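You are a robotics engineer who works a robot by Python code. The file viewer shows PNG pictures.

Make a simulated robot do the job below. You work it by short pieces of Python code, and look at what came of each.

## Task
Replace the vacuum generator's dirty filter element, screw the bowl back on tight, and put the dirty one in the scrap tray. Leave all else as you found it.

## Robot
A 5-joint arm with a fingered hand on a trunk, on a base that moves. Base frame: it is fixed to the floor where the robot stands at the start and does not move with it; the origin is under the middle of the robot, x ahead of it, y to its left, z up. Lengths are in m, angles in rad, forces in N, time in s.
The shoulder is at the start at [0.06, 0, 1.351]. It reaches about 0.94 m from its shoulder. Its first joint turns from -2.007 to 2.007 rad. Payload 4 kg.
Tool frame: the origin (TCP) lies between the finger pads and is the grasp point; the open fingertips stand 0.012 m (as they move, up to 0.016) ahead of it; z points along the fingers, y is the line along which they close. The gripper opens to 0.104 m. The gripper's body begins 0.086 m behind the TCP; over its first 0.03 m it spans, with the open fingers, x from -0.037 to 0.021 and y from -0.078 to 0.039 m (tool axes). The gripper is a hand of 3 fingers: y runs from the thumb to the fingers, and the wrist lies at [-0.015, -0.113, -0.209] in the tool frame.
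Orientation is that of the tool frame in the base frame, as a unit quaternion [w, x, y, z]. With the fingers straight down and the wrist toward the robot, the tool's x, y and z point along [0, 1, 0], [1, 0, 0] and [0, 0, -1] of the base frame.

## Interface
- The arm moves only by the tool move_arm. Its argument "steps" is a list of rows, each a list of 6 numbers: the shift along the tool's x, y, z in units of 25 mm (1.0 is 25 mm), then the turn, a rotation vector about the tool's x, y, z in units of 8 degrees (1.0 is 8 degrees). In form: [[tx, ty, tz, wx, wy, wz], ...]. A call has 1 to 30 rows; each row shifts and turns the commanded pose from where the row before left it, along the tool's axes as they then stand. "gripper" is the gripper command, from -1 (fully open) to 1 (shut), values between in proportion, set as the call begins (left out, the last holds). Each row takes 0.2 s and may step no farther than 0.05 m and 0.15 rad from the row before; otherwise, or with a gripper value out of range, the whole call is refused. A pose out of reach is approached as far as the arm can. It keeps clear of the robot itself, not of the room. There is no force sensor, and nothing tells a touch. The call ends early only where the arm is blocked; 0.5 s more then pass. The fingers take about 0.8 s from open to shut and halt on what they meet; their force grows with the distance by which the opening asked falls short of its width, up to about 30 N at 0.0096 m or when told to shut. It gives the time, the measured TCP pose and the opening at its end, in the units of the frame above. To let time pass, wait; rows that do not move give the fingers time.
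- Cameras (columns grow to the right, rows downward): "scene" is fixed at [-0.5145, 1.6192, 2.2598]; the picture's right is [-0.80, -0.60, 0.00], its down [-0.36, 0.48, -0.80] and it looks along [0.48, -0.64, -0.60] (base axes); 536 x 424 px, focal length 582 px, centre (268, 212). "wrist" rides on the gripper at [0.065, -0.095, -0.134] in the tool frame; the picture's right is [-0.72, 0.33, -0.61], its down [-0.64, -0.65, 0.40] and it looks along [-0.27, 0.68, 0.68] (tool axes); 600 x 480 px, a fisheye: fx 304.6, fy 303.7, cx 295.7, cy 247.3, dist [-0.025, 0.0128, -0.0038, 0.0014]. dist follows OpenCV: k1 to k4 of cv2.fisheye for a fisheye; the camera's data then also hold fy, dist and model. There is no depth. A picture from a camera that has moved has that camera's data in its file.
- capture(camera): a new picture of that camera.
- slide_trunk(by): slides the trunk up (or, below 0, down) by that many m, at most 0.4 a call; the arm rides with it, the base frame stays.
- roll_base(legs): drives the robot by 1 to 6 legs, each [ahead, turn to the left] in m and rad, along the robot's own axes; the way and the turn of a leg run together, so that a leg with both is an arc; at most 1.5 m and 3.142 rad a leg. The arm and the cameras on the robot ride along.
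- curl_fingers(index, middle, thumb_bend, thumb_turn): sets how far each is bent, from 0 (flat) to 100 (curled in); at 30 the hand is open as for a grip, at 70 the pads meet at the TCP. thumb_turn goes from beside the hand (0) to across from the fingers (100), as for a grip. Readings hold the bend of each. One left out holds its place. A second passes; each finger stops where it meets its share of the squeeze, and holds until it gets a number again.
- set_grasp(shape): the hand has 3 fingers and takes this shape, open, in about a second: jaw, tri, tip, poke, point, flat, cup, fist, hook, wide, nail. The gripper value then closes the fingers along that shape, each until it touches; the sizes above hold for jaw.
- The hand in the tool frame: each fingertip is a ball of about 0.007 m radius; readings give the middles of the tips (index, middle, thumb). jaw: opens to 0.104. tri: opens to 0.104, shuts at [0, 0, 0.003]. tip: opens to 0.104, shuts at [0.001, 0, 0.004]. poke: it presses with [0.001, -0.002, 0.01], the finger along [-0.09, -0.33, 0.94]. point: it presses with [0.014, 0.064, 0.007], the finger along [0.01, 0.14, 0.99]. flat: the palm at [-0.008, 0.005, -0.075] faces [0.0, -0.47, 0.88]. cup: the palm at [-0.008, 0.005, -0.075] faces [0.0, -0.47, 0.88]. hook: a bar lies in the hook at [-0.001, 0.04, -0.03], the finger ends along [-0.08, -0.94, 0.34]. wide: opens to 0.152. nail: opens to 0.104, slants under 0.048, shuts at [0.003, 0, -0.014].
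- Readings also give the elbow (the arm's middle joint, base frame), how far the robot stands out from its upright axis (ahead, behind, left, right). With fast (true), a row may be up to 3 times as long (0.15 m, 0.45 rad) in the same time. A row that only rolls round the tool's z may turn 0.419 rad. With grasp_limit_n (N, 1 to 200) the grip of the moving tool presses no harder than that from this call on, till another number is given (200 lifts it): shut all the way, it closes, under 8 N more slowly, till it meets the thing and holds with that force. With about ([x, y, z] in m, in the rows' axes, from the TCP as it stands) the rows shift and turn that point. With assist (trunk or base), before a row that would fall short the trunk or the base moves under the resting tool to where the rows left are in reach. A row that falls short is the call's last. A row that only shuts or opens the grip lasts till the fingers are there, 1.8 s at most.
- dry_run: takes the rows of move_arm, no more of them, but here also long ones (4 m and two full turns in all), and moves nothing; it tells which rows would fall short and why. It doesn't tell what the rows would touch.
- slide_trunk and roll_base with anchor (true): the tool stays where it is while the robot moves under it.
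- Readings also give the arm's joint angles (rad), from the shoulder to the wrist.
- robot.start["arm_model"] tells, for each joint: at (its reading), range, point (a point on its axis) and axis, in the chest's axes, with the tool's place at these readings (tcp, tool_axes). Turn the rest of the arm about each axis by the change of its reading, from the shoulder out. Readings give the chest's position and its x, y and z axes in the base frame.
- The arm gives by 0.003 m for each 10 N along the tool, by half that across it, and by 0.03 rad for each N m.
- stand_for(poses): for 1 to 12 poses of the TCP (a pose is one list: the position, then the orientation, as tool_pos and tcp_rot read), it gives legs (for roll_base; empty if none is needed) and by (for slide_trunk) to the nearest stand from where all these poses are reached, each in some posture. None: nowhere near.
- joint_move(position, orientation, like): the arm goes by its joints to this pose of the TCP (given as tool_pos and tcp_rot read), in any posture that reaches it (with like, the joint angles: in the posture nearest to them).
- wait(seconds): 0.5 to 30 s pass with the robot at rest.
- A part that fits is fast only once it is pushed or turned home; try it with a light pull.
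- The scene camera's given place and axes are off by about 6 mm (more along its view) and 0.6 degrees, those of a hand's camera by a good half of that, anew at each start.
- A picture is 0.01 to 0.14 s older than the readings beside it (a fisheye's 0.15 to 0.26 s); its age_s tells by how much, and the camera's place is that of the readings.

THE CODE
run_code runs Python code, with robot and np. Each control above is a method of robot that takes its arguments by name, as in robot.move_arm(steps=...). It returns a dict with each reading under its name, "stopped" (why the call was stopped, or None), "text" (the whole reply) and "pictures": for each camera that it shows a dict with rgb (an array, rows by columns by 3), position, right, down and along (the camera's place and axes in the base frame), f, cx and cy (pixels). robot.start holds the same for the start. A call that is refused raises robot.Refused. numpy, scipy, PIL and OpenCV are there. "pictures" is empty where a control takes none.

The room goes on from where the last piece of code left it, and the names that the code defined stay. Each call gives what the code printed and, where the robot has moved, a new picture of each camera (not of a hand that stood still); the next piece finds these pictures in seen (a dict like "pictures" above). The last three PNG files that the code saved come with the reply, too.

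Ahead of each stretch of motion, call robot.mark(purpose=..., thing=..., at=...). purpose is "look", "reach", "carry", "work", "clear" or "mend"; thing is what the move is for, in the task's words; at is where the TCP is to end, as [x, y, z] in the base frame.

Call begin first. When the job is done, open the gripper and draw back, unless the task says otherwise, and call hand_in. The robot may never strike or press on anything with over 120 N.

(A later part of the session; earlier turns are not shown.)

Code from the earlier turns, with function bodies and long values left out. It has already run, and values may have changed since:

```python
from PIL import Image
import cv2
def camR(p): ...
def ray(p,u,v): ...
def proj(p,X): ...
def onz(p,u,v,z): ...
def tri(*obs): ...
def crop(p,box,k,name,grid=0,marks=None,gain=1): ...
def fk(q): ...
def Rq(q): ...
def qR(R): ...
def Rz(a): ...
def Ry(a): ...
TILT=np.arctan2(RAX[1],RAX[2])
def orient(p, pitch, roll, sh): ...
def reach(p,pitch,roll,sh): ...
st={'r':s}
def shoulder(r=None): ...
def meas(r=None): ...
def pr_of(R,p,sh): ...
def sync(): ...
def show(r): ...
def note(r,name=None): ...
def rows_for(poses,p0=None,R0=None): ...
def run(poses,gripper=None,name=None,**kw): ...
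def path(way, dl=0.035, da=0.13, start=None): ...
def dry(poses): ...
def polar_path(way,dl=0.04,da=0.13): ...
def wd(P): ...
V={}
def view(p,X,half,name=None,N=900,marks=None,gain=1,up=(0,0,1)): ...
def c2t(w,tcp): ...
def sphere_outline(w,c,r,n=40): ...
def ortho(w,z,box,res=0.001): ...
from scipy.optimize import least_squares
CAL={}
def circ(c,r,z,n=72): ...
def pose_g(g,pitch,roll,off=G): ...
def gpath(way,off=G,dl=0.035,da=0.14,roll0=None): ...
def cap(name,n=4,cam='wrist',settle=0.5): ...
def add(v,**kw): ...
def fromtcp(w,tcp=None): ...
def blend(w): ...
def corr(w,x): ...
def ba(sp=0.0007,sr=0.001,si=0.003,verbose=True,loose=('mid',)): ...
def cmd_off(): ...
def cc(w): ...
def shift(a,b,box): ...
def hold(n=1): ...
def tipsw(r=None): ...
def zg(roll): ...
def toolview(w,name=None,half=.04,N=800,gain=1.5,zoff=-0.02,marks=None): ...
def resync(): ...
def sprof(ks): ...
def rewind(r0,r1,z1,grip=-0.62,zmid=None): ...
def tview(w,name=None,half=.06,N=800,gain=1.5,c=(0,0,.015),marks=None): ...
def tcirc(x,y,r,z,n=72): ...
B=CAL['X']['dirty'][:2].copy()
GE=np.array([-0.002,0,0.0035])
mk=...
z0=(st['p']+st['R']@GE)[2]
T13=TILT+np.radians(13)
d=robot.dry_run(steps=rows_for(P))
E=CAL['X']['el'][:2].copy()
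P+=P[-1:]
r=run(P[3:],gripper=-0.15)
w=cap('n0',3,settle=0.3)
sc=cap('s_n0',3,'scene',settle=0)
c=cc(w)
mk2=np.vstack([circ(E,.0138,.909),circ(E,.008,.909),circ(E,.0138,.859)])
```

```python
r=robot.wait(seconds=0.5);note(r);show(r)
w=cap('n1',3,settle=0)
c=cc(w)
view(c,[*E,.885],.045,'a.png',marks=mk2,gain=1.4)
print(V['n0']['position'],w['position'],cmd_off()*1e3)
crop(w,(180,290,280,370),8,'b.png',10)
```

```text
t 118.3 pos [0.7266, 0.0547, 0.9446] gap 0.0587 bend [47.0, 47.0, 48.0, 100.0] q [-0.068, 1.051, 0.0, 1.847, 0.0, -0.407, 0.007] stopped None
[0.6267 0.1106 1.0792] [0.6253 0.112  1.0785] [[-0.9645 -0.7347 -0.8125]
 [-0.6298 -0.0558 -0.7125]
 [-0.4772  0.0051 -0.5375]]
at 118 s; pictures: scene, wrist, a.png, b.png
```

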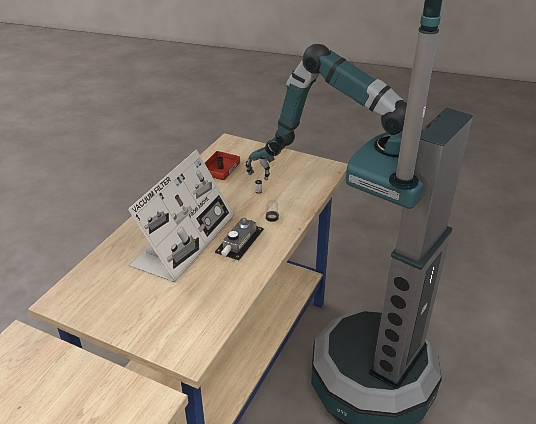

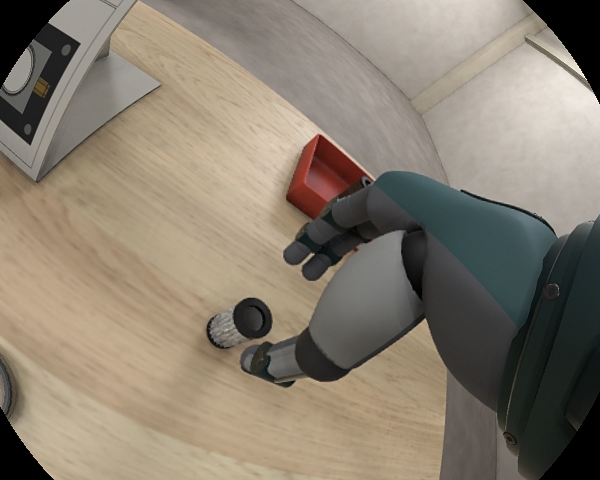

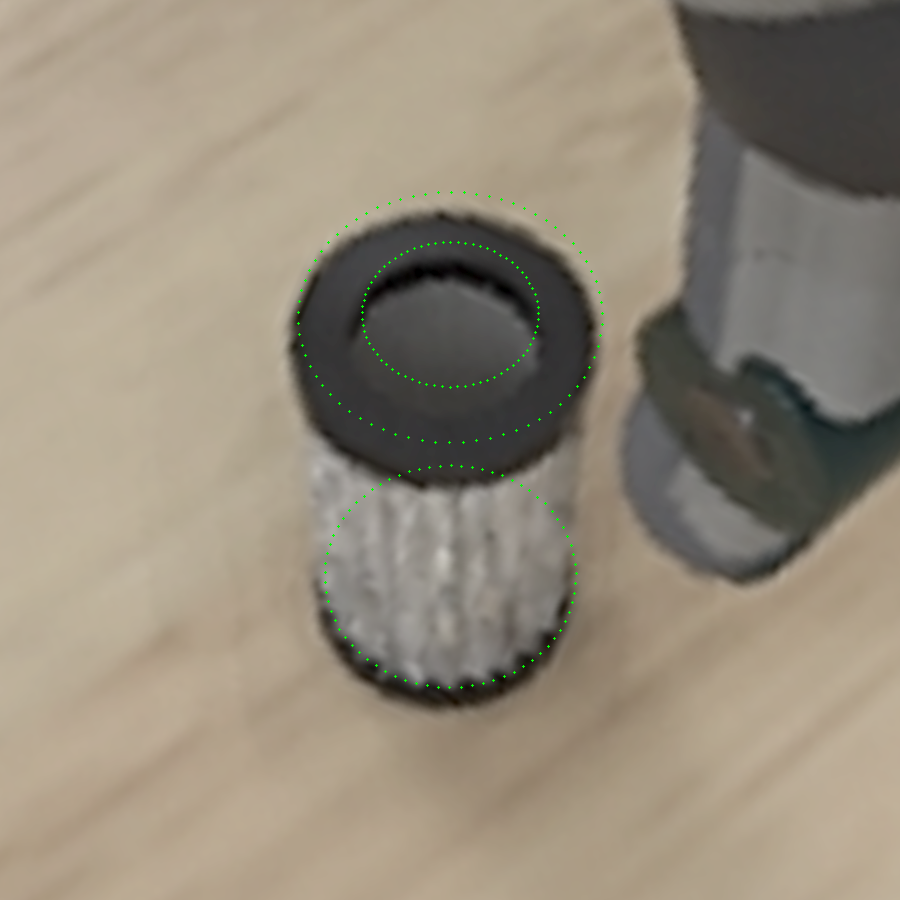

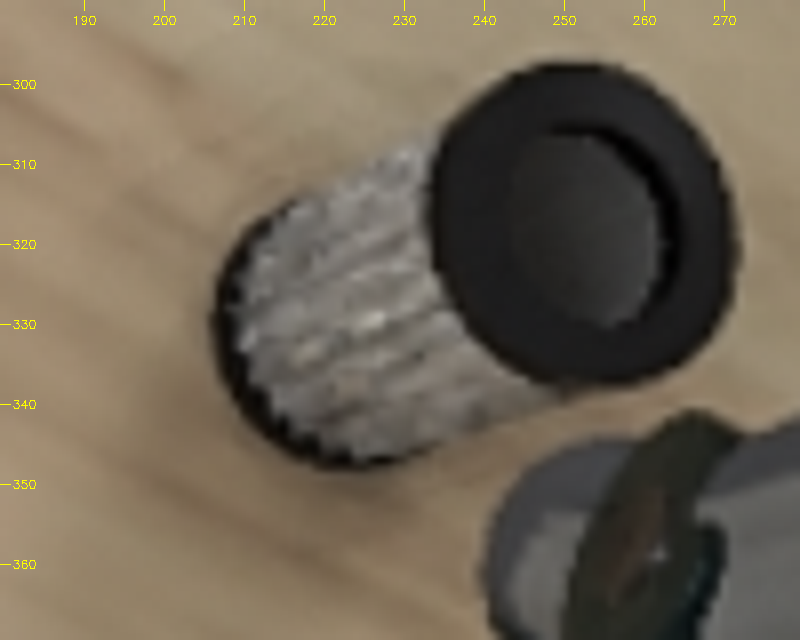

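```python
resync()
E=np.array([.7272,.0516])
P=[pose_g([*E,z],TILT,0,GE) for z in (.925,.908,.896,.891,.890,.890)]
robot.mark(purpose='reach',thing='new filter element',at=[float(x) for x in P[-1][0]])
r=run(P)
w=cap('n2',3,settle=0)
Image.fromarray(np.hstack([tview(V['d0'],half=.045,marks=mk)['shown'],tview(w,half=.045,marks=mk)['shown']])).save('a.png')
```

```text
t 119.7 pos [0.729, 0.0544, 0.8937] gap 0.0587 bend [47.0, 47.0, 48.0, 100.0] q [-0.072, 1.19, 0.0, 1.749, 0.0, -0.447, 0.002] stopped None
  err mm [1.9386 0.8048 0.2   ] deg [ 0.0838 -0.0782 -0.0006]
at 120 s; pictures: scene, wrist, a.png
```

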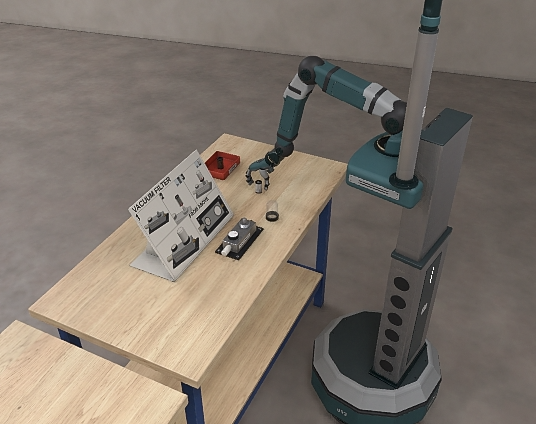

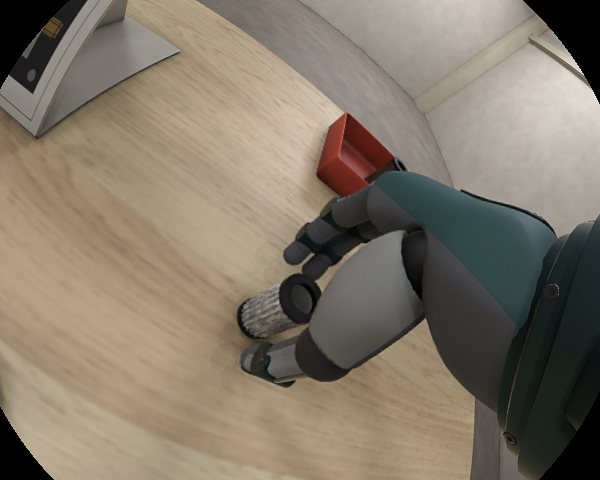

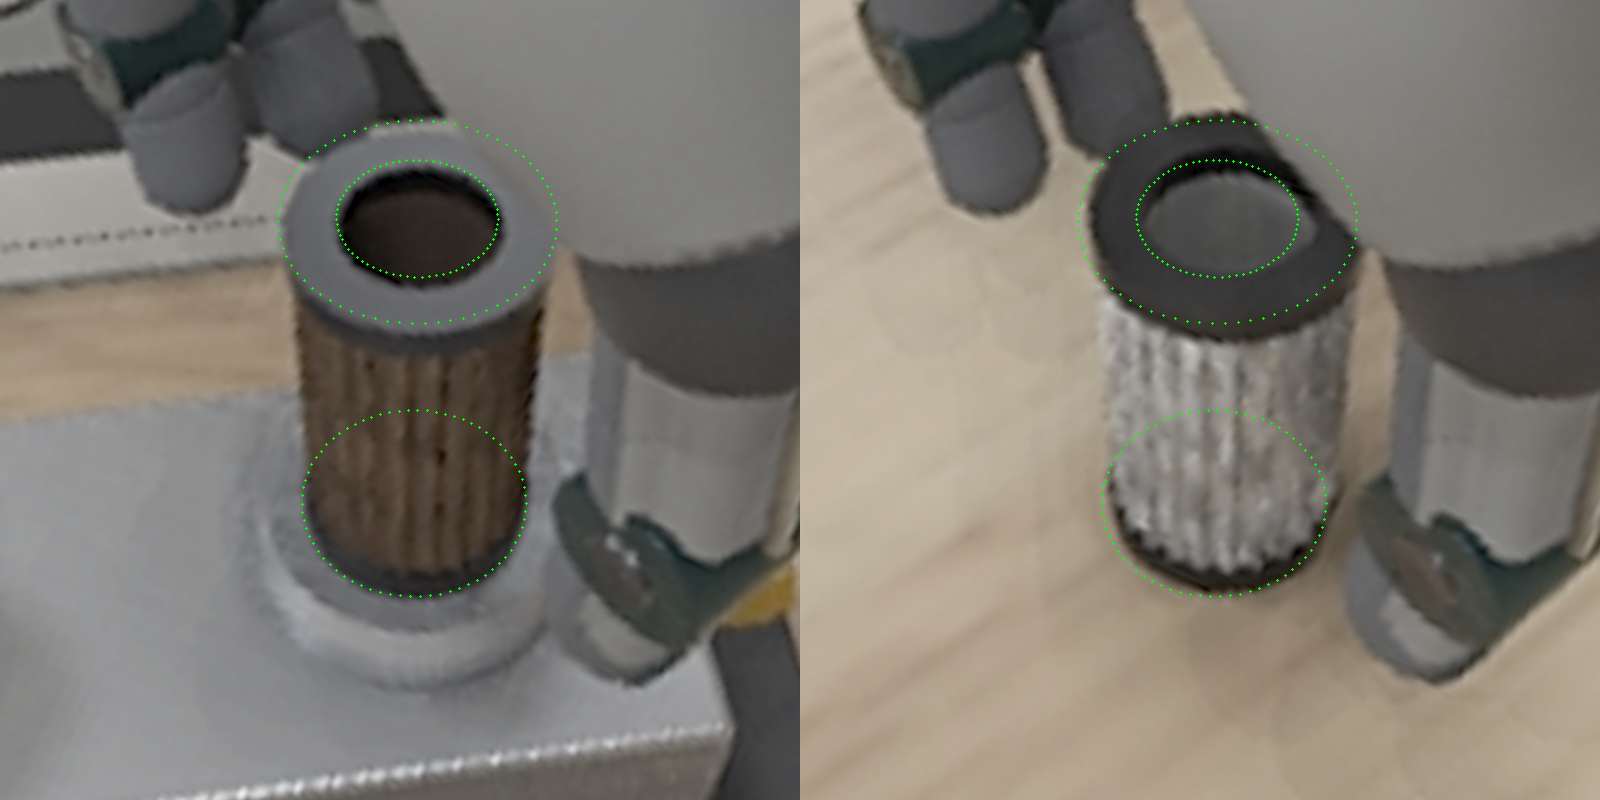

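```python
r=run(hold(1),gripper=1.0,grasp_limit_n=14)
r=run(hold(3));print(r['fingertips'])
w=cap('n3',3,settle=0)
print(r['finger_gap'])
if 0.016<r['finger_gap']<0.03:
    resync()
    P=gpath([([*E,0.90],TILT,0),([*E,0.935],TILT,0),([.70,.10,.985],TILT,0),([.64,.21,1.0],TILT,0),([.598,.295,.998],TILT,0)],off=GE,dl=0.04)
    P+=[pose_g([*B,z],TILT,0,GE) for z in (.993,.986,.981,.981,.981)]
    robot.mark(purpose='carry',thing='new filter element',at=[float(B[0]),float(B[1]),0.954])
    r=run(P);print(r['fingertips'])
    w=cap('n4',4,settle=0)
    Image.fromarray(np.hstack([tview(V['n3'],half=.05,marks=mk)['shown'],tview(w,half=.05,c=(0,0,.03),marks=mk)['shown']])).save('a.png')
    sc=cap('s_n4',3,'scene',settle=0);view(corr(sc,CAL['s']),[*B,.95],.07,'b.png',gain=1.2,N=700)
```

```text
t 122.0 pos [0.7289, 0.0546, 0.8936] gap 0.0207 bend [65.0, 64.0, 60.0, 100.0] q [-0.072, 1.19, 0.0, 1.749, 0.0, -0.447, 0.002] stopped None
  err mm [1.8386 1.0048 0.1   ] deg [ 0.0838 -0.0782 -0.0006]
t 122.7 pos [0.729, 0.0546, 0.8936] gap 0.0205 bend [65.0, 64.0, 60.0, 100.0] q [-0.072, 1.19, 0.0, 1.749, 0.0, -0.447, 0.002] stopped None
  err mm [1.9386 1.0048 0.1   ] deg [ 0.0894 -0.2402 -0.0006]
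[[0.0065, 0.0153, 0.0039], [-0.011, 0.015, 0.0046], [0.0003, -0.0195, 0.003]]
0.0205
t 126.0 pos [0.5928, 0.3109, 0.9852] gap 0.0195 bend [64.0, 64.0, 60.0, 100.0] q [-0.616, 0.902, 0.0, 2.021, 0.0, -0.431, 0.002] stopped None
  err mm [ 1.1155 -0.1767  0.7   ] deg [ 0.1511 -0.2071 -0.0259]
[[0.0065, 0.0153, 0.0039], [-0.0123, 0.0151, 0.0045], [0.0003, -0.0195, 0.003]]
at 126 s; pictures: scene, wrist, a.png, b.png
```

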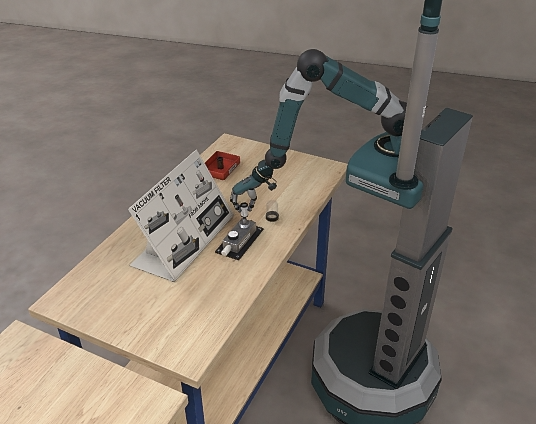

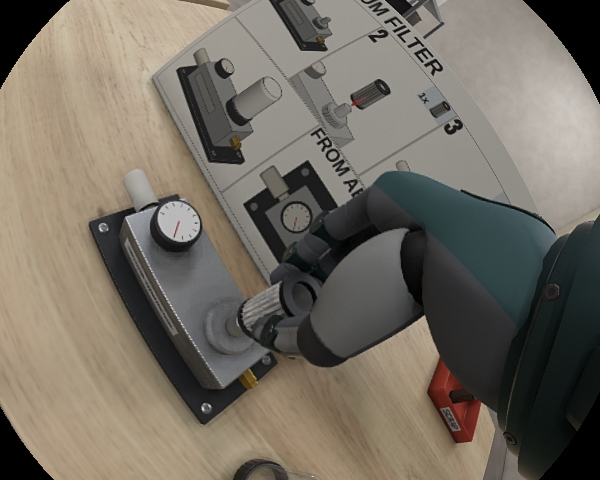

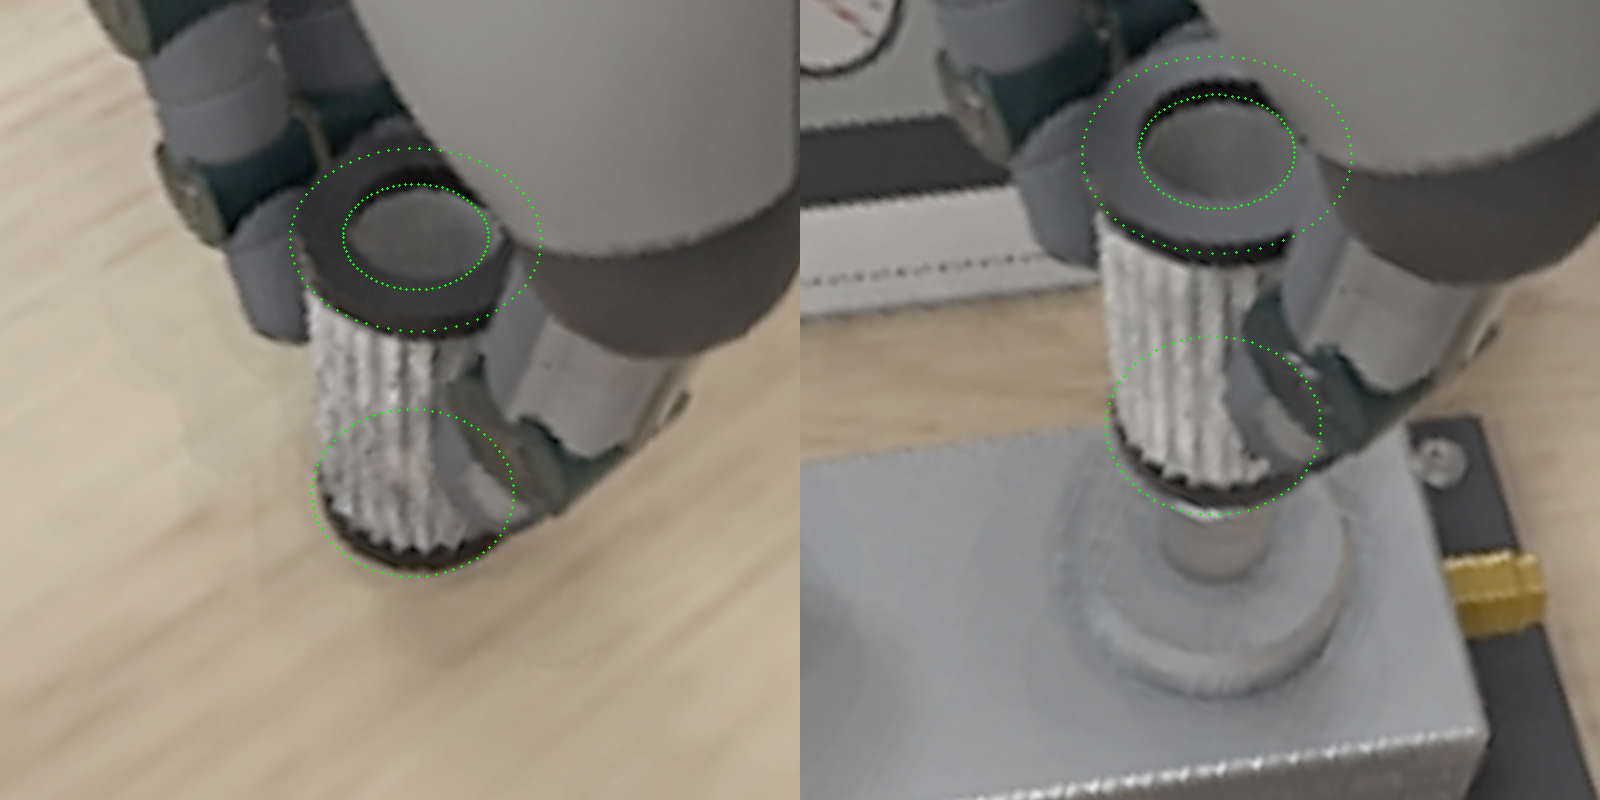

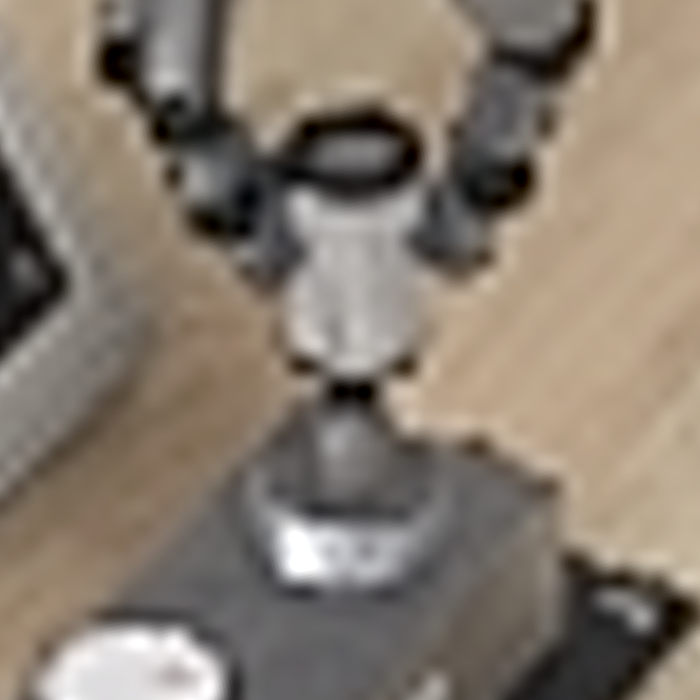

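```python
def ortho_patch(c,X,r,n=81,nrm=(0,0,1)):
    g=np.linspace(-r,r,n);U,W_=np.meshgrid(g,g)
    nrm=np.array(nrm,float);a=np.cross([0,1,0],nrm);a/=np.linalg.norm(a);b=np.cross(nrm,a)
    m=proj(c,X+U.reshape(-1,1)*a+W_.reshape(-1,1)*b).reshape(n,n,2).astype(np.float32)
    return cv2.remap(cv2.cvtColor(c['rgb'],cv2.COLOR_RGB2GRAY),m[...,0],m[...,1],cv2.INTER_CUBIC).astype(np.float32),a,b
# sign plane from three known points
Ps=[CAL['X']['T_sign'],tri((CAL['cams']['look'],442,163),(CAL['cams']['S'],196.5,149.5))[0],onz(CAL['cams']['look'],136,88,CAL['z'])]
SN=np.cross(Ps[1]-Ps[0],Ps[2]-Ps[0]);SN/=np.linalg.norm(SN);SN*=np.sign(SN[2]);print(SN,Ps)
def onsign(c,u,v):
    o,d=ray(c,u,v);return o+d*((Ps[0]-o)@SN)/(d@SN)
ref=CAL['cams']['k0'];Xc=CAL['X']
FE=[(Xc['b_fr'],.011,(0,0,1)),(Xc['b_fl'],.011,(0,0,1)),(Xc['gauge'],.014,(0,0,1)),(Xc['c_fl'],.006,(0,0,1))]
FE+=[(onsign(ref,*uv),.018,SN) for uv in [(250,198),(279,174),(312,160),(345,103),(377,87),(240,135),(205,52),(328,130)]]
def track(c,ref=ref,FE=FE):
    out=[]
    for X,r_,nr in FE:
        T,a,b=ortho_patch(ref,X,r_,61,nr);I,_,_=ortho_patch(c,X,r_*1.5,91,nr)
        M=cv2.matchTemplate(I,T,cv2.TM_CCOEFF_NORMED);_,mx,_,(i,j)=cv2.minMaxLoc(M)
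        if mx<.8 or not(0<i<30 and 0<j<30): continue
        di=(M[j,i-1]-M[j,i+1])/(2*(M[j,i-1]-2*M[j,i]+M[j,i+1]));dj=(M[j-1,i]-M[j+1,i])/(2*(M[j-1,i]-2*M[j,i]+M[j+1,i]))
        out.append((X,proj(c,X+((i+di-15)*a+(j+dj-15)*b)*r_/30)[0]))
    return out
def pnp(w,**k):
    c=c0=cc(w);x=np.zeros(6)
    for it in range(2):
        ob=track(c,**k);X=np.array([o[0] for o in ob]);uv=np.array([o[1] for o in ob])
        f=lambda x:np.r_[((proj(corr(c0,x),X)-uv)/.25).ravel(),x[:3]/.002,x[3:]/.004]
        o=least_squares(f,x,x_scale=.01,loss='soft_l1');x=o.x;c=corr(c0,x)
    tc=CAL['tc'];Rt=camR(c)@camR(tc).T;pt=c['position']-Rt@tc['position']
    return c,pt,Rt,len(ob),np.abs(proj(c,X)-uv).mean()
for k in ('k0','k1','d0','d1','d2','n4'):
    c,pt,Rt,n_,e_=pnp(V[k]);print(k,n_,round(e_,2),'tcp',pt,'vs read',(pt-V[k]['tcp'][0])*1e3,'el bottom',pt+Rt@(GE+[0,0,.033]),'axis',Rt[:,2])
c=pnp(V['n4'])[0]
mk3=np.vstack([circ(B,.0075,.9185),circ(B,.0075,.9365),circ(B,.020,.9185),circ(B,.020,.906),circ(B,.0138,.9485)])
a=view(c,[*B,.935],.035,marks=mk3,gain=1.3,N=800)['shown']
b=view(pnp(V['d2'])[0],[*B,.935],.035,marks=mk3[:-72],gain=1.3,N=800)['shown']
Image.fromarray(np.hstack([b,a])).save('a.png')
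```

```text
[-0.8601 -0.1631  0.4834] [array([0.704 , 0.2429, 0.8598]), array([0.8468, 0.273 , 1.1239]), array([0.6263, 0.6523, 0.8597])]
k0 12 0.0 tcp [0.5911 0.3109 0.9726] vs read [ 0.6428  1.168  -0.4822] el bottom [0.5924 0.3094 0.9361] axis [ 0.0017  0.0037 -1.    ]
k1 12 0.02 tcp [0.5916 0.3115 0.9728] vs read [ 0.9555  1.3761 -0.7409] el bottom [0.5927 0.31   0.9363] axis [ 0.0004  0.0031 -1.    ]
d0 12 0.07 tcp [0.5906 0.3112 0.9574] vs read [-1.7026  0.021   2.2506] el bottom [0.5917 0.3096 0.9208] axis [-0.0021 -0.0004 -1.    ]
d1 12 0.09 tcp [0.5909 0.3115 0.9547] vs read [-1.2497  0.25   -0.4203] el bottom [0.592  0.31   0.9182] axis [-0.0008  0.0011 -1.    ]
d2 12 0.06 tcp [0.5918 0.3109 0.9953] vs read [-1.8959 -0.3342 -4.9   ] el bottom [0.593  0.3093 0.9588] axis [ 0.0015  0.002  -1.    ]
n4 12 0.05 tcp [0.5917 0.311  0.9841] vs read [-1.0666  0.0936 -1.1477] el bottom [0.593  0.3095 0.9476] axis [ 0.0026  0.0034 -1.    ]
at 126 s; pictures: a.png
```

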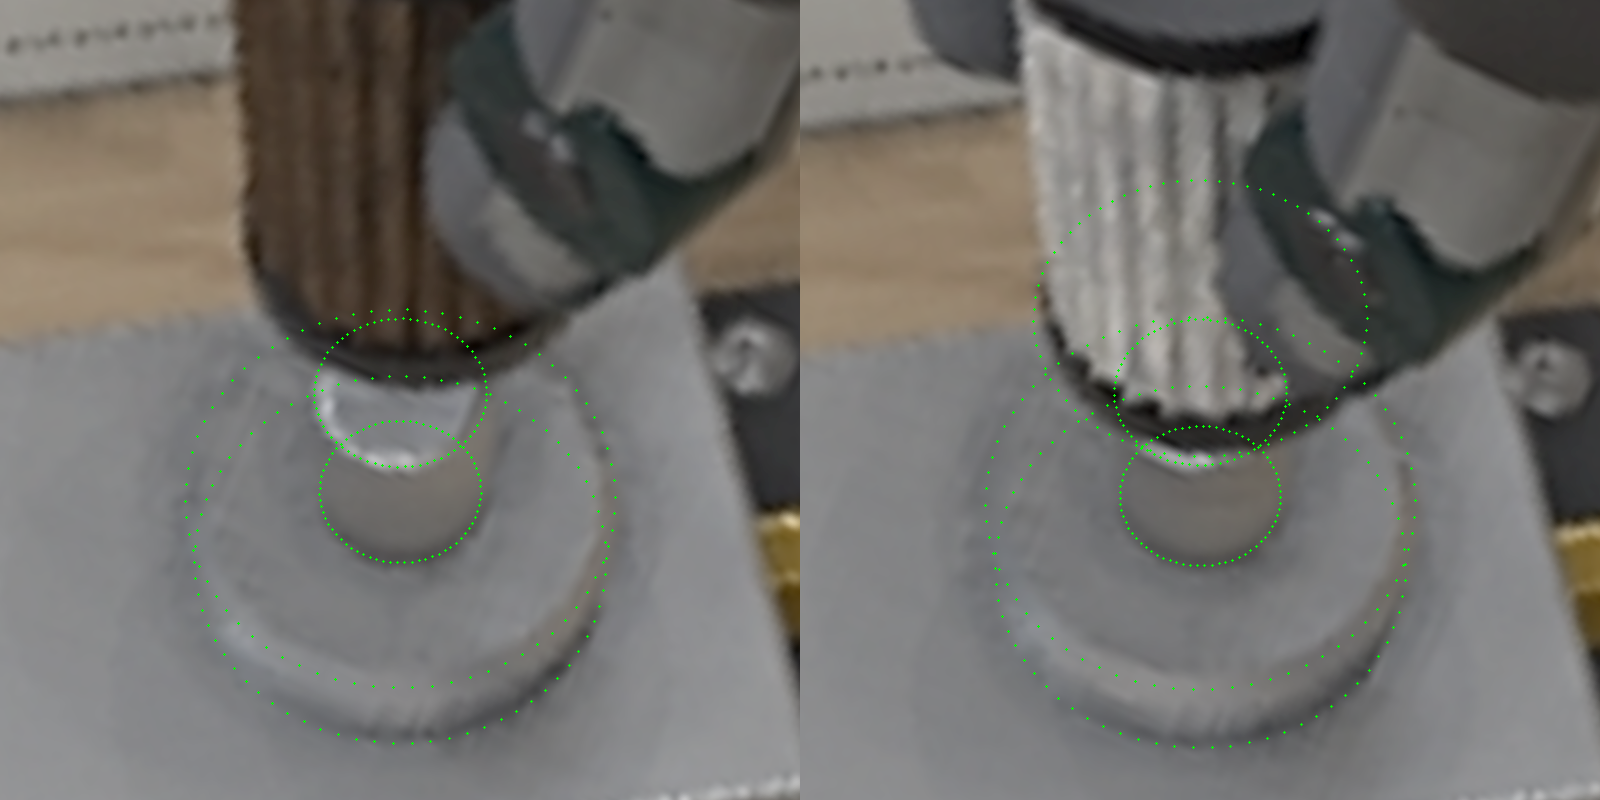

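```python
resync()
g=st['p']+st['R']@GE;print(g)
BC=g[:2]+[-0.0010,0.0004]
P=[pose_g([*BC,g[2]-d],TILT,0,GE) for d in (.005,.008,.009,.009,.009)]
robot.mark(purpose='carry',thing='new filter element',at=[float(B[0]),float(B[1]),0.954])
r=run(P)
w=cap('n5',4,settle=0)
c,pt,Rt,n_,e_=pnp(w);print(n_,e_,'el bottom',pt+Rt@(GE+[0,0,.033]),Rt[:,2])
mk3=np.vstack([circ(B,.008,.9185),circ(B,.020,.9185),circ(B,.0138,(pt+Rt@(GE+[0,0,.033]))[2])])
a=view(c,[*B,.935],.035,marks=mk3,gain=1.3,N=800)['shown']
b=view(pnp(V['d1'])[0],[*B,.935],.035,marks=np.vstack([circ(B,.020,.9185),circ(B,.0138,.9182)]),gain=1.3,N=800)['shown']
Image.fromarray(np.hstack([b,a])).save('a.png')
```

```text
[0.593  0.3092 0.9813]
t 127.1 pos [0.5919, 0.3127, 0.9777] gap 0.0195 bend [64.0, 64.0, 60.0, 100.0] q [-0.618, 0.927, 0.0, 2.012, 0.0, -0.447, 0.003] stopped None
  err mm [1.0565 1.4966 1.9125] deg [ 0.3056 -0.1577 -0.076 ]
12 0.03395539708186727 el bottom [0.5922 0.3105 0.9392] [ 0.0019  0.0041 -1.    ]
at 127 s; pictures: scene, wrist, a.png
```

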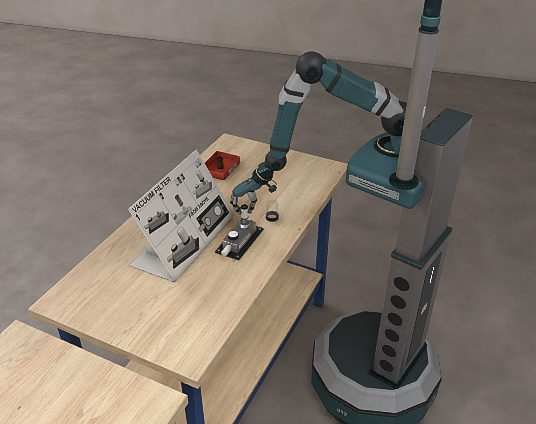

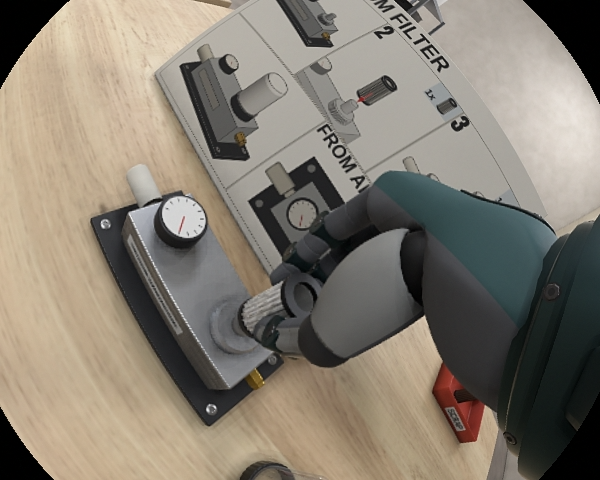

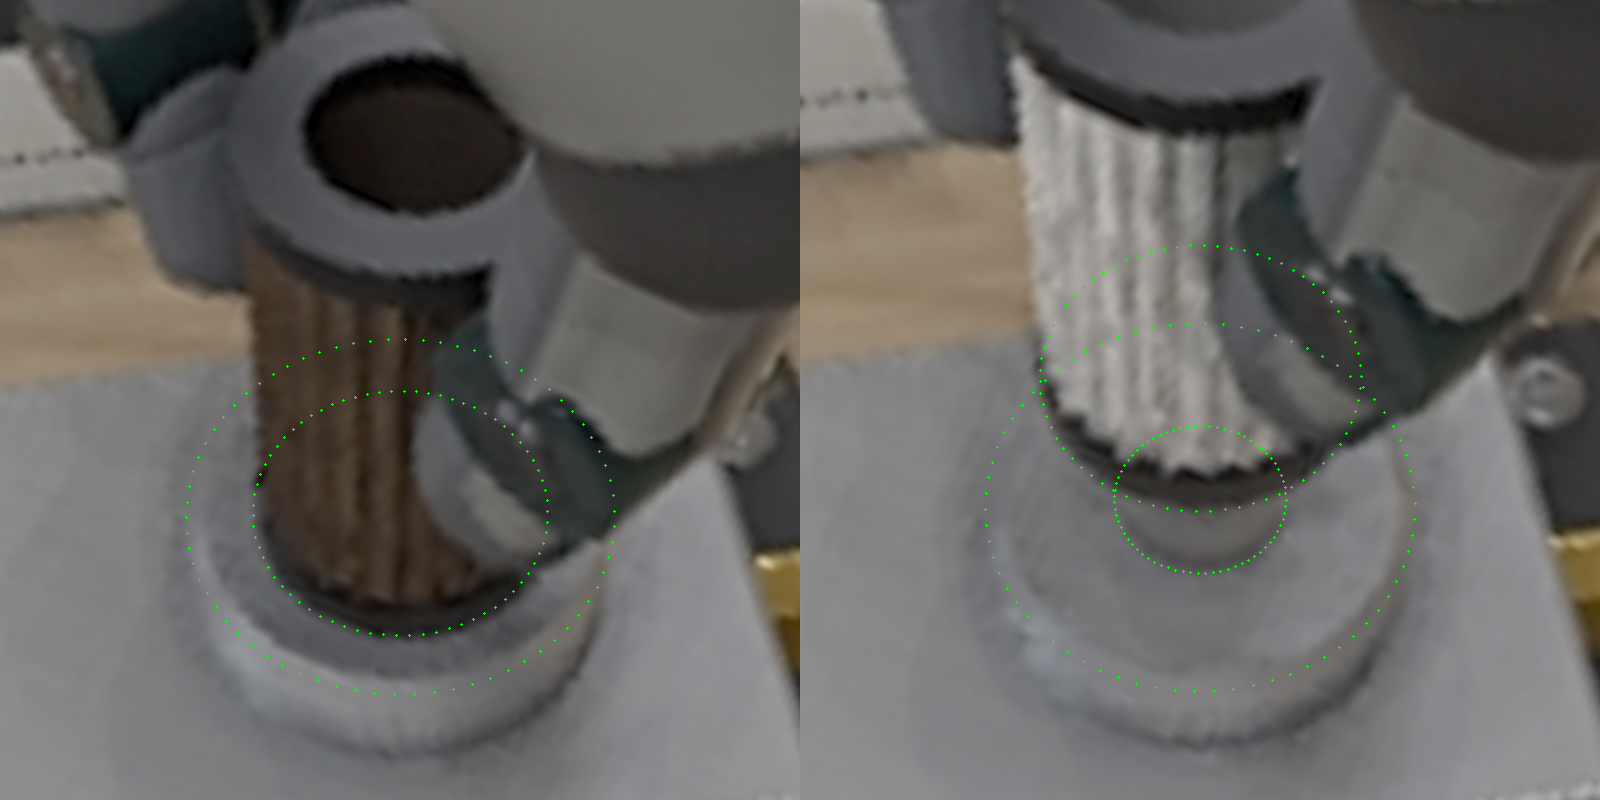

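```python
g=st['p']+st['R']@GE
BC=g[:2]+[0.0001,-0.0004]
P=[pose_g([*BC,g[2]-d],TILT,0,GE) for d in (.0015,.003,.005,.007,.009,.009,.009)]
robot.mark(purpose='work',thing='push the new filter element onto its spigot',at=[float(B[0]),float(B[1]),0.954])
r=run(P);print(r['fingertips'])
w=cap('n6',4,settle=0)
c,pt,Rt,n_,e_=pnp(w);print(n_,e_,'el bottom',pt+Rt@(GE+[0,0,.033]),Rt[:,2])
Image.fromarray(np.hstack([tview(V[k],half=.045,c=(0,0,.02),marks=mk)['shown'] for k in ('n5','n6')])).save('a.png')
```

```text
t 128.6 pos [0.5906, 0.311, 0.9697] gap 0.0196 bend [65.0, 65.0, 60.0, 100.0] q [-0.618, 0.948, 0.0, 2.004, 0.0, -0.461, 0.002] stopped None
  err mm [-0.3447  0.1958  2.9125] deg [ 0.3056 -0.1578 -0.0333]
[[0.0072, 0.0142, 0.0049], [-0.012, 0.0136, 0.0033], [-0.0005, -0.0198, 0.0027]]
12 0.04199742837586603 el bottom [0.5916 0.3096 0.9326] [ 0.0027  0.0047 -1.    ]
at 129 s; pictures: scene, wrist, a.png
```

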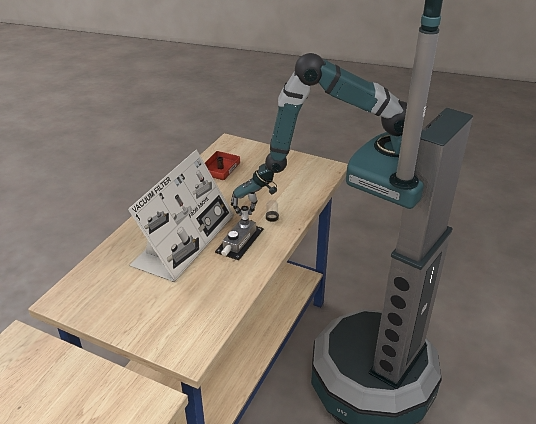

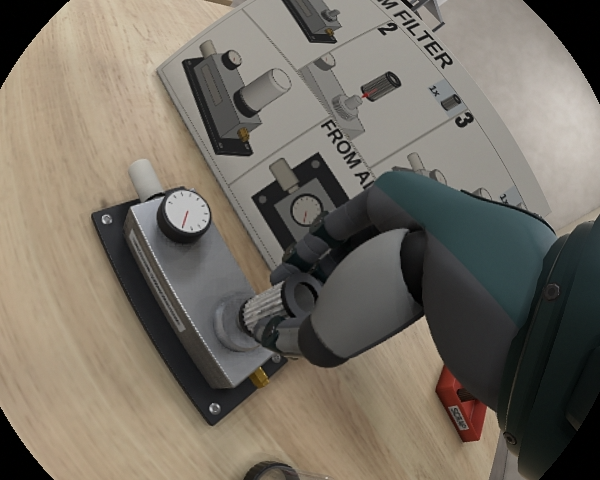

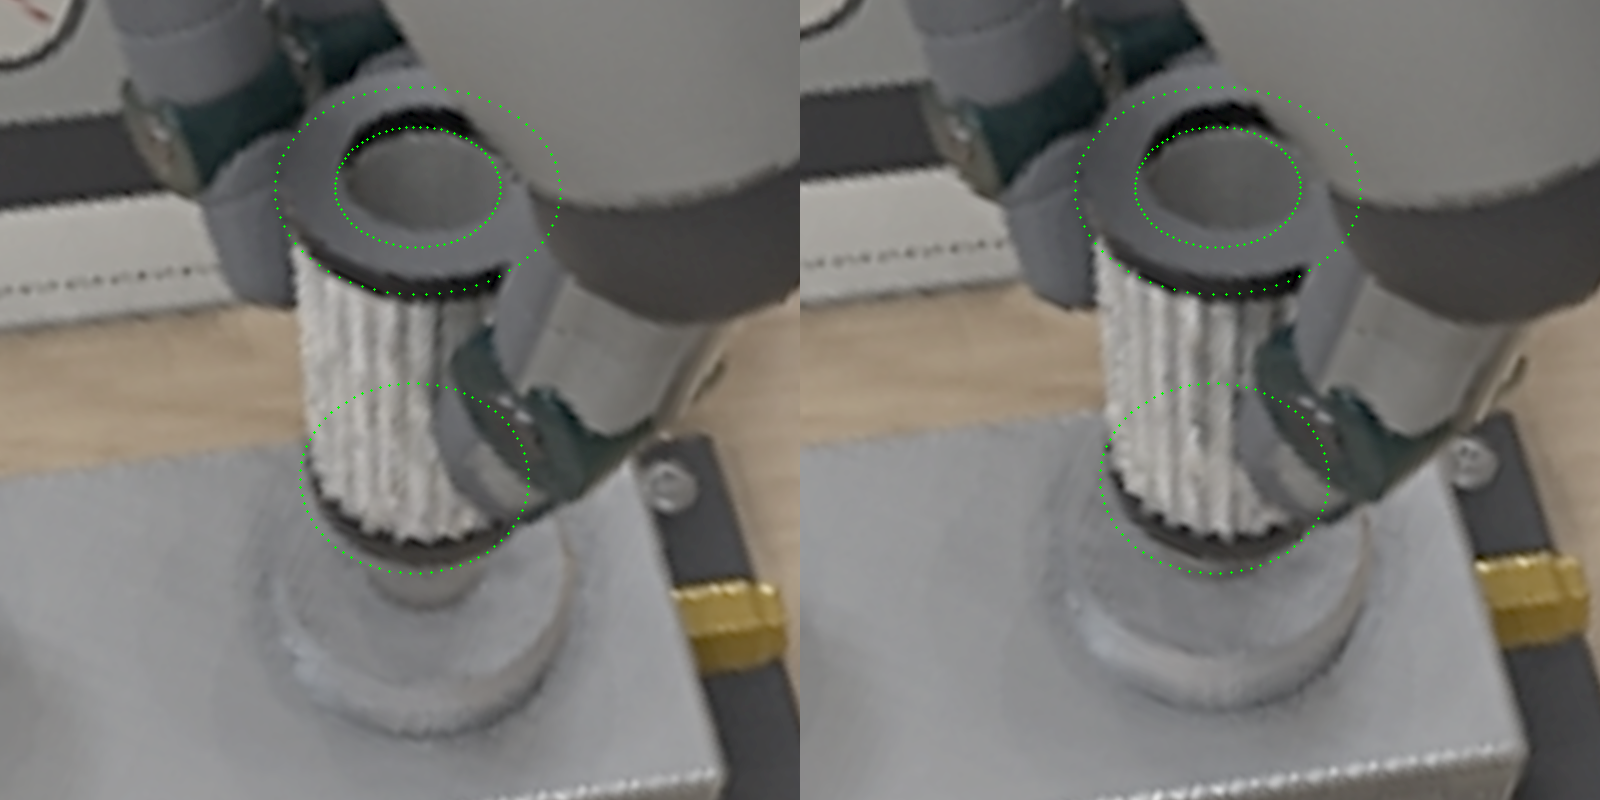

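```python
ims=[]
for k,z in (('n4',.9495),('n5',.941),('n6',.9345)):
    c=pnp(V[k])[0]
    ims.append(view(c,[*B,.95],.04,marks=np.vstack([circ(B,.0138,z),circ(B,.0083,z+.05),circ(B,.0138,z+.05)]),gain=1.3,N=640)['shown'])
c=pnp(V['d1'])[0];z=.9182
ims.append(view(c,[*B,.95],.04,marks=np.vstack([circ(B,.0138,z),circ(B,.0083,z+.05),circ(B,.0138,z+.05)]),gain=1.3,N=640)['shown'])
Image.fromarray(np.vstack([np.hstack(ims[:2]),np.hstack(ims[2:])])).save('a.png')
c=pnp(V['d2'])[0]
view(c,[*B,.935],.02,'b.png',marks=np.vstack([circ(B,.007,.938),circ(B,.008,.937),circ(B,.008,.9185)]),gain=1.0,N=800)
print(cmd_off()*1e3)
```

```text
[[ 0.3302 -0.0819  0.925 ]
 [ 0.7069  0.4226 -0.675 ]
 [-0.0251  0.501  -0.4   ]]
at 129 s; pictures: scene, wrist, a.png, b.png
```

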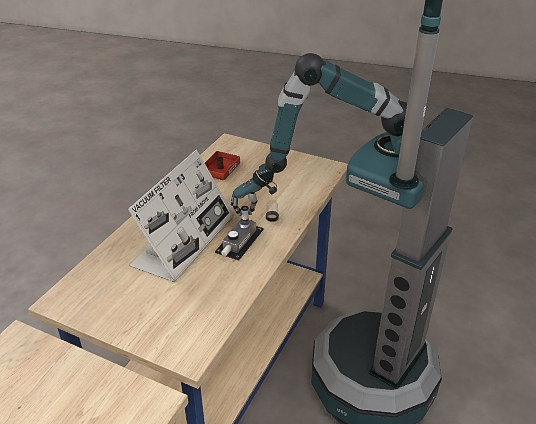

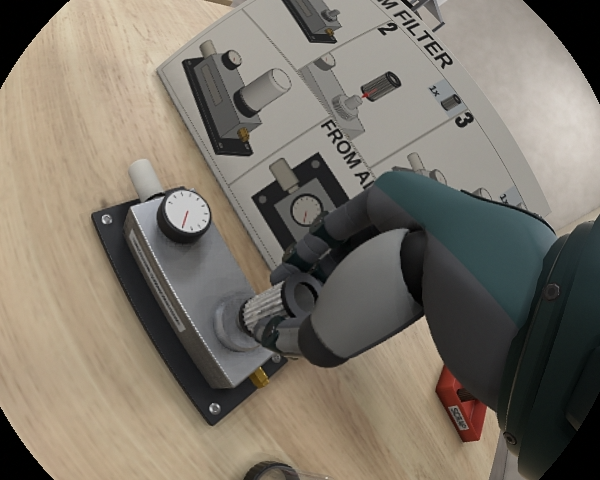

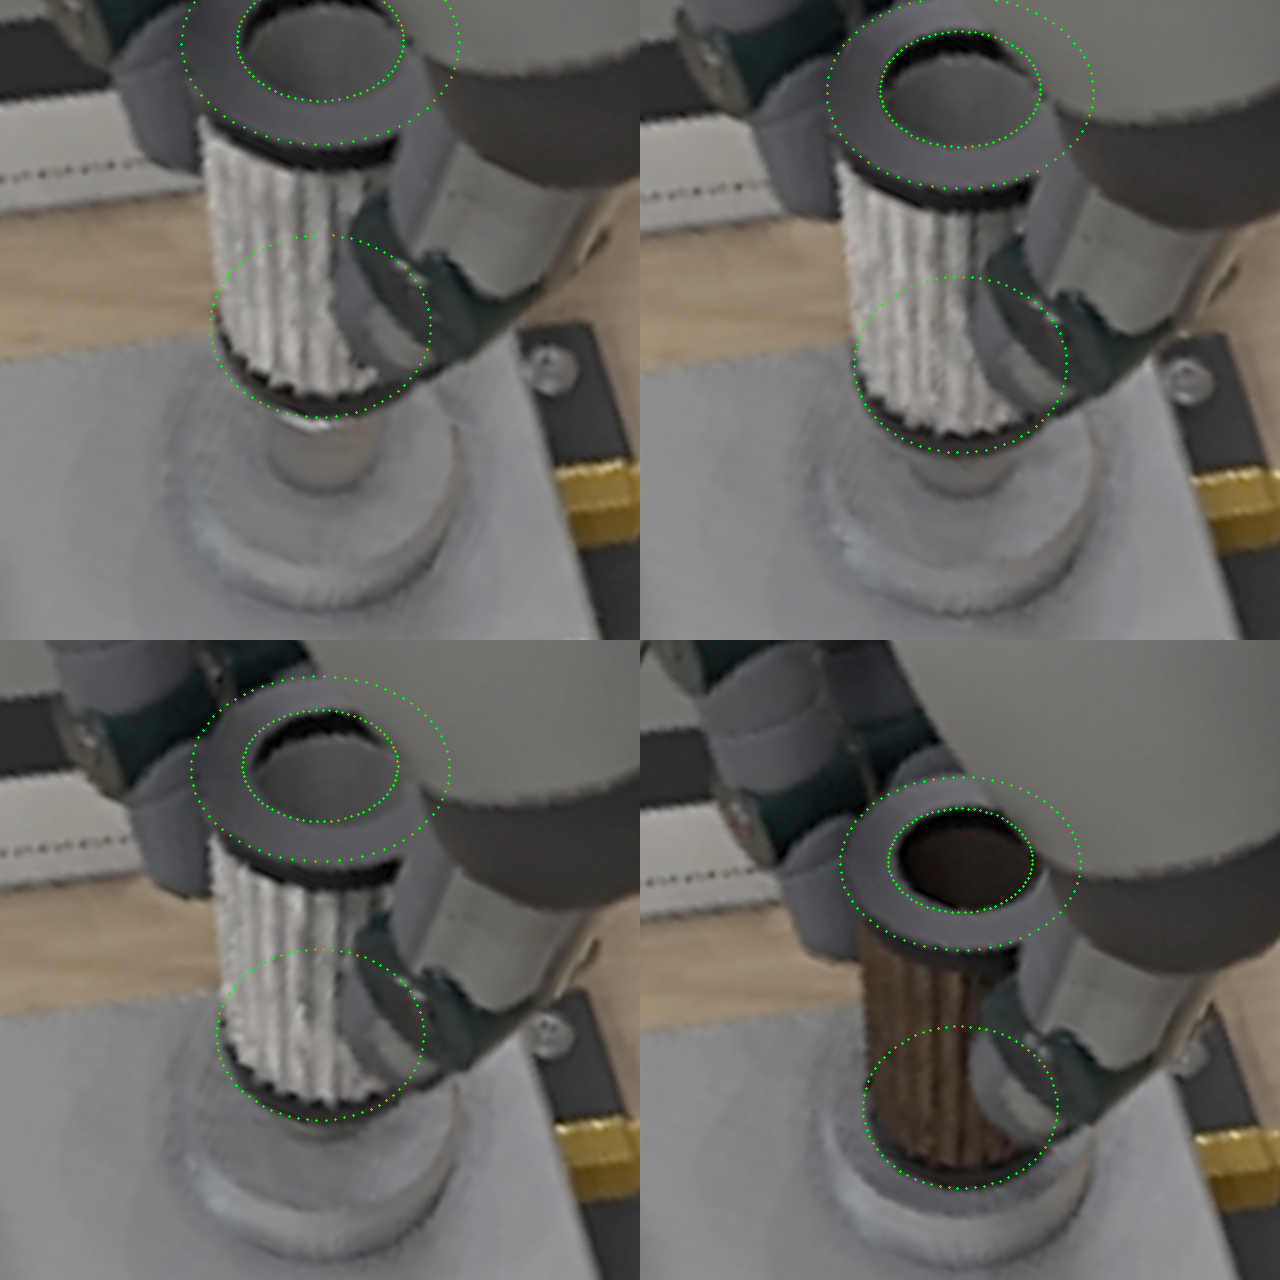

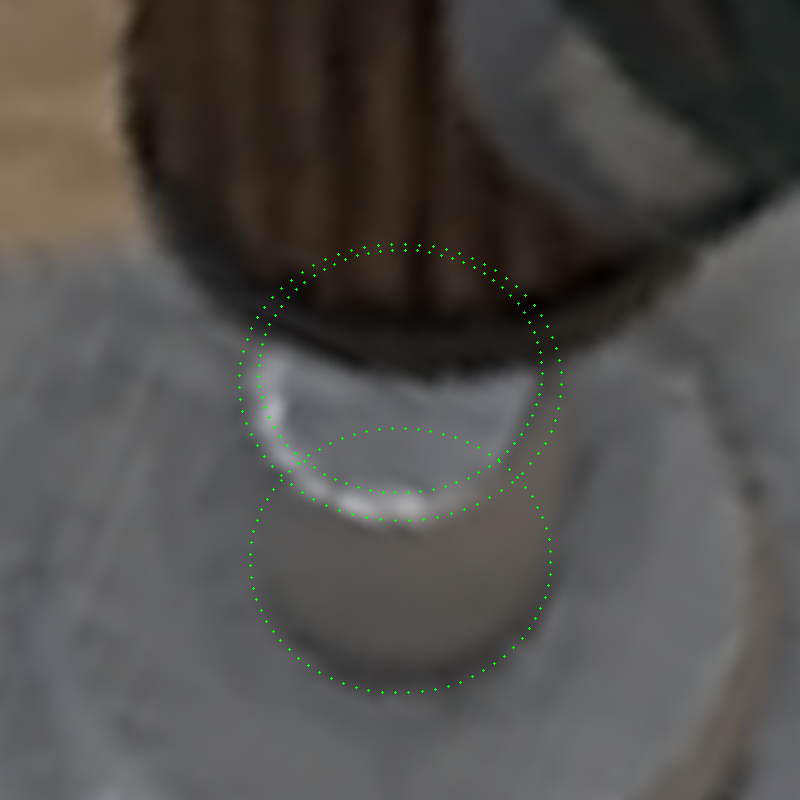

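```python
g=st['p']+st['R']@GE
BC=g[:2]+[0.0003,0.0002]
P=[pose_g([*BC,g[2]-d],TILT,0,GE) for d in (.002,.005,.008,.011,.014,.016,.016,.016)]
r=run(P,grasp_limit_n=18);print(r['fingertips'])
w=cap('n7',4,settle=0)
c,pt,Rt,n_,e_=pnp(w);print(n_,e_,'el bottom',pt+Rt@(GE+[0,0,.033]),Rt[:,2])
def seatview(k,z=.9182,N=800):
    return view(pnp(V[k])[0],[*B,.943],.04,marks=np.vstack([circ(B,.0138,z),circ(B,.0083,z+.05),circ(B,.0138,z+.05)]),gain=1.3,N=N)['shown']
Image.fromarray(np.hstack([seatview('d1'),seatview('n7')])).save('a.png')
```

```text
t 130.3 pos [0.5918, 0.3129, 0.9506] gap 0.0181 bend [65.0, 64.0, 61.0, 100.0] q [-0.618, 1.002, 0.0, 1.972, 0.0, -0.483, 0.003] stopped None
  err mm [ 0.555   1.8956 -0.1875] deg [ 0.3055 -0.1579 -0.0233]
[[0.0059, 0.0149, 0.0035], [-0.011, 0.0148, 0.0036], [-0.0007, -0.0187, 0.0035]]
12 0.09284491405400767 el bottom [0.5924 0.3109 0.9128] [ 0.0011  0.0038 -1.    ]
at 130 s; pictures: scene, wrist, a.png
```

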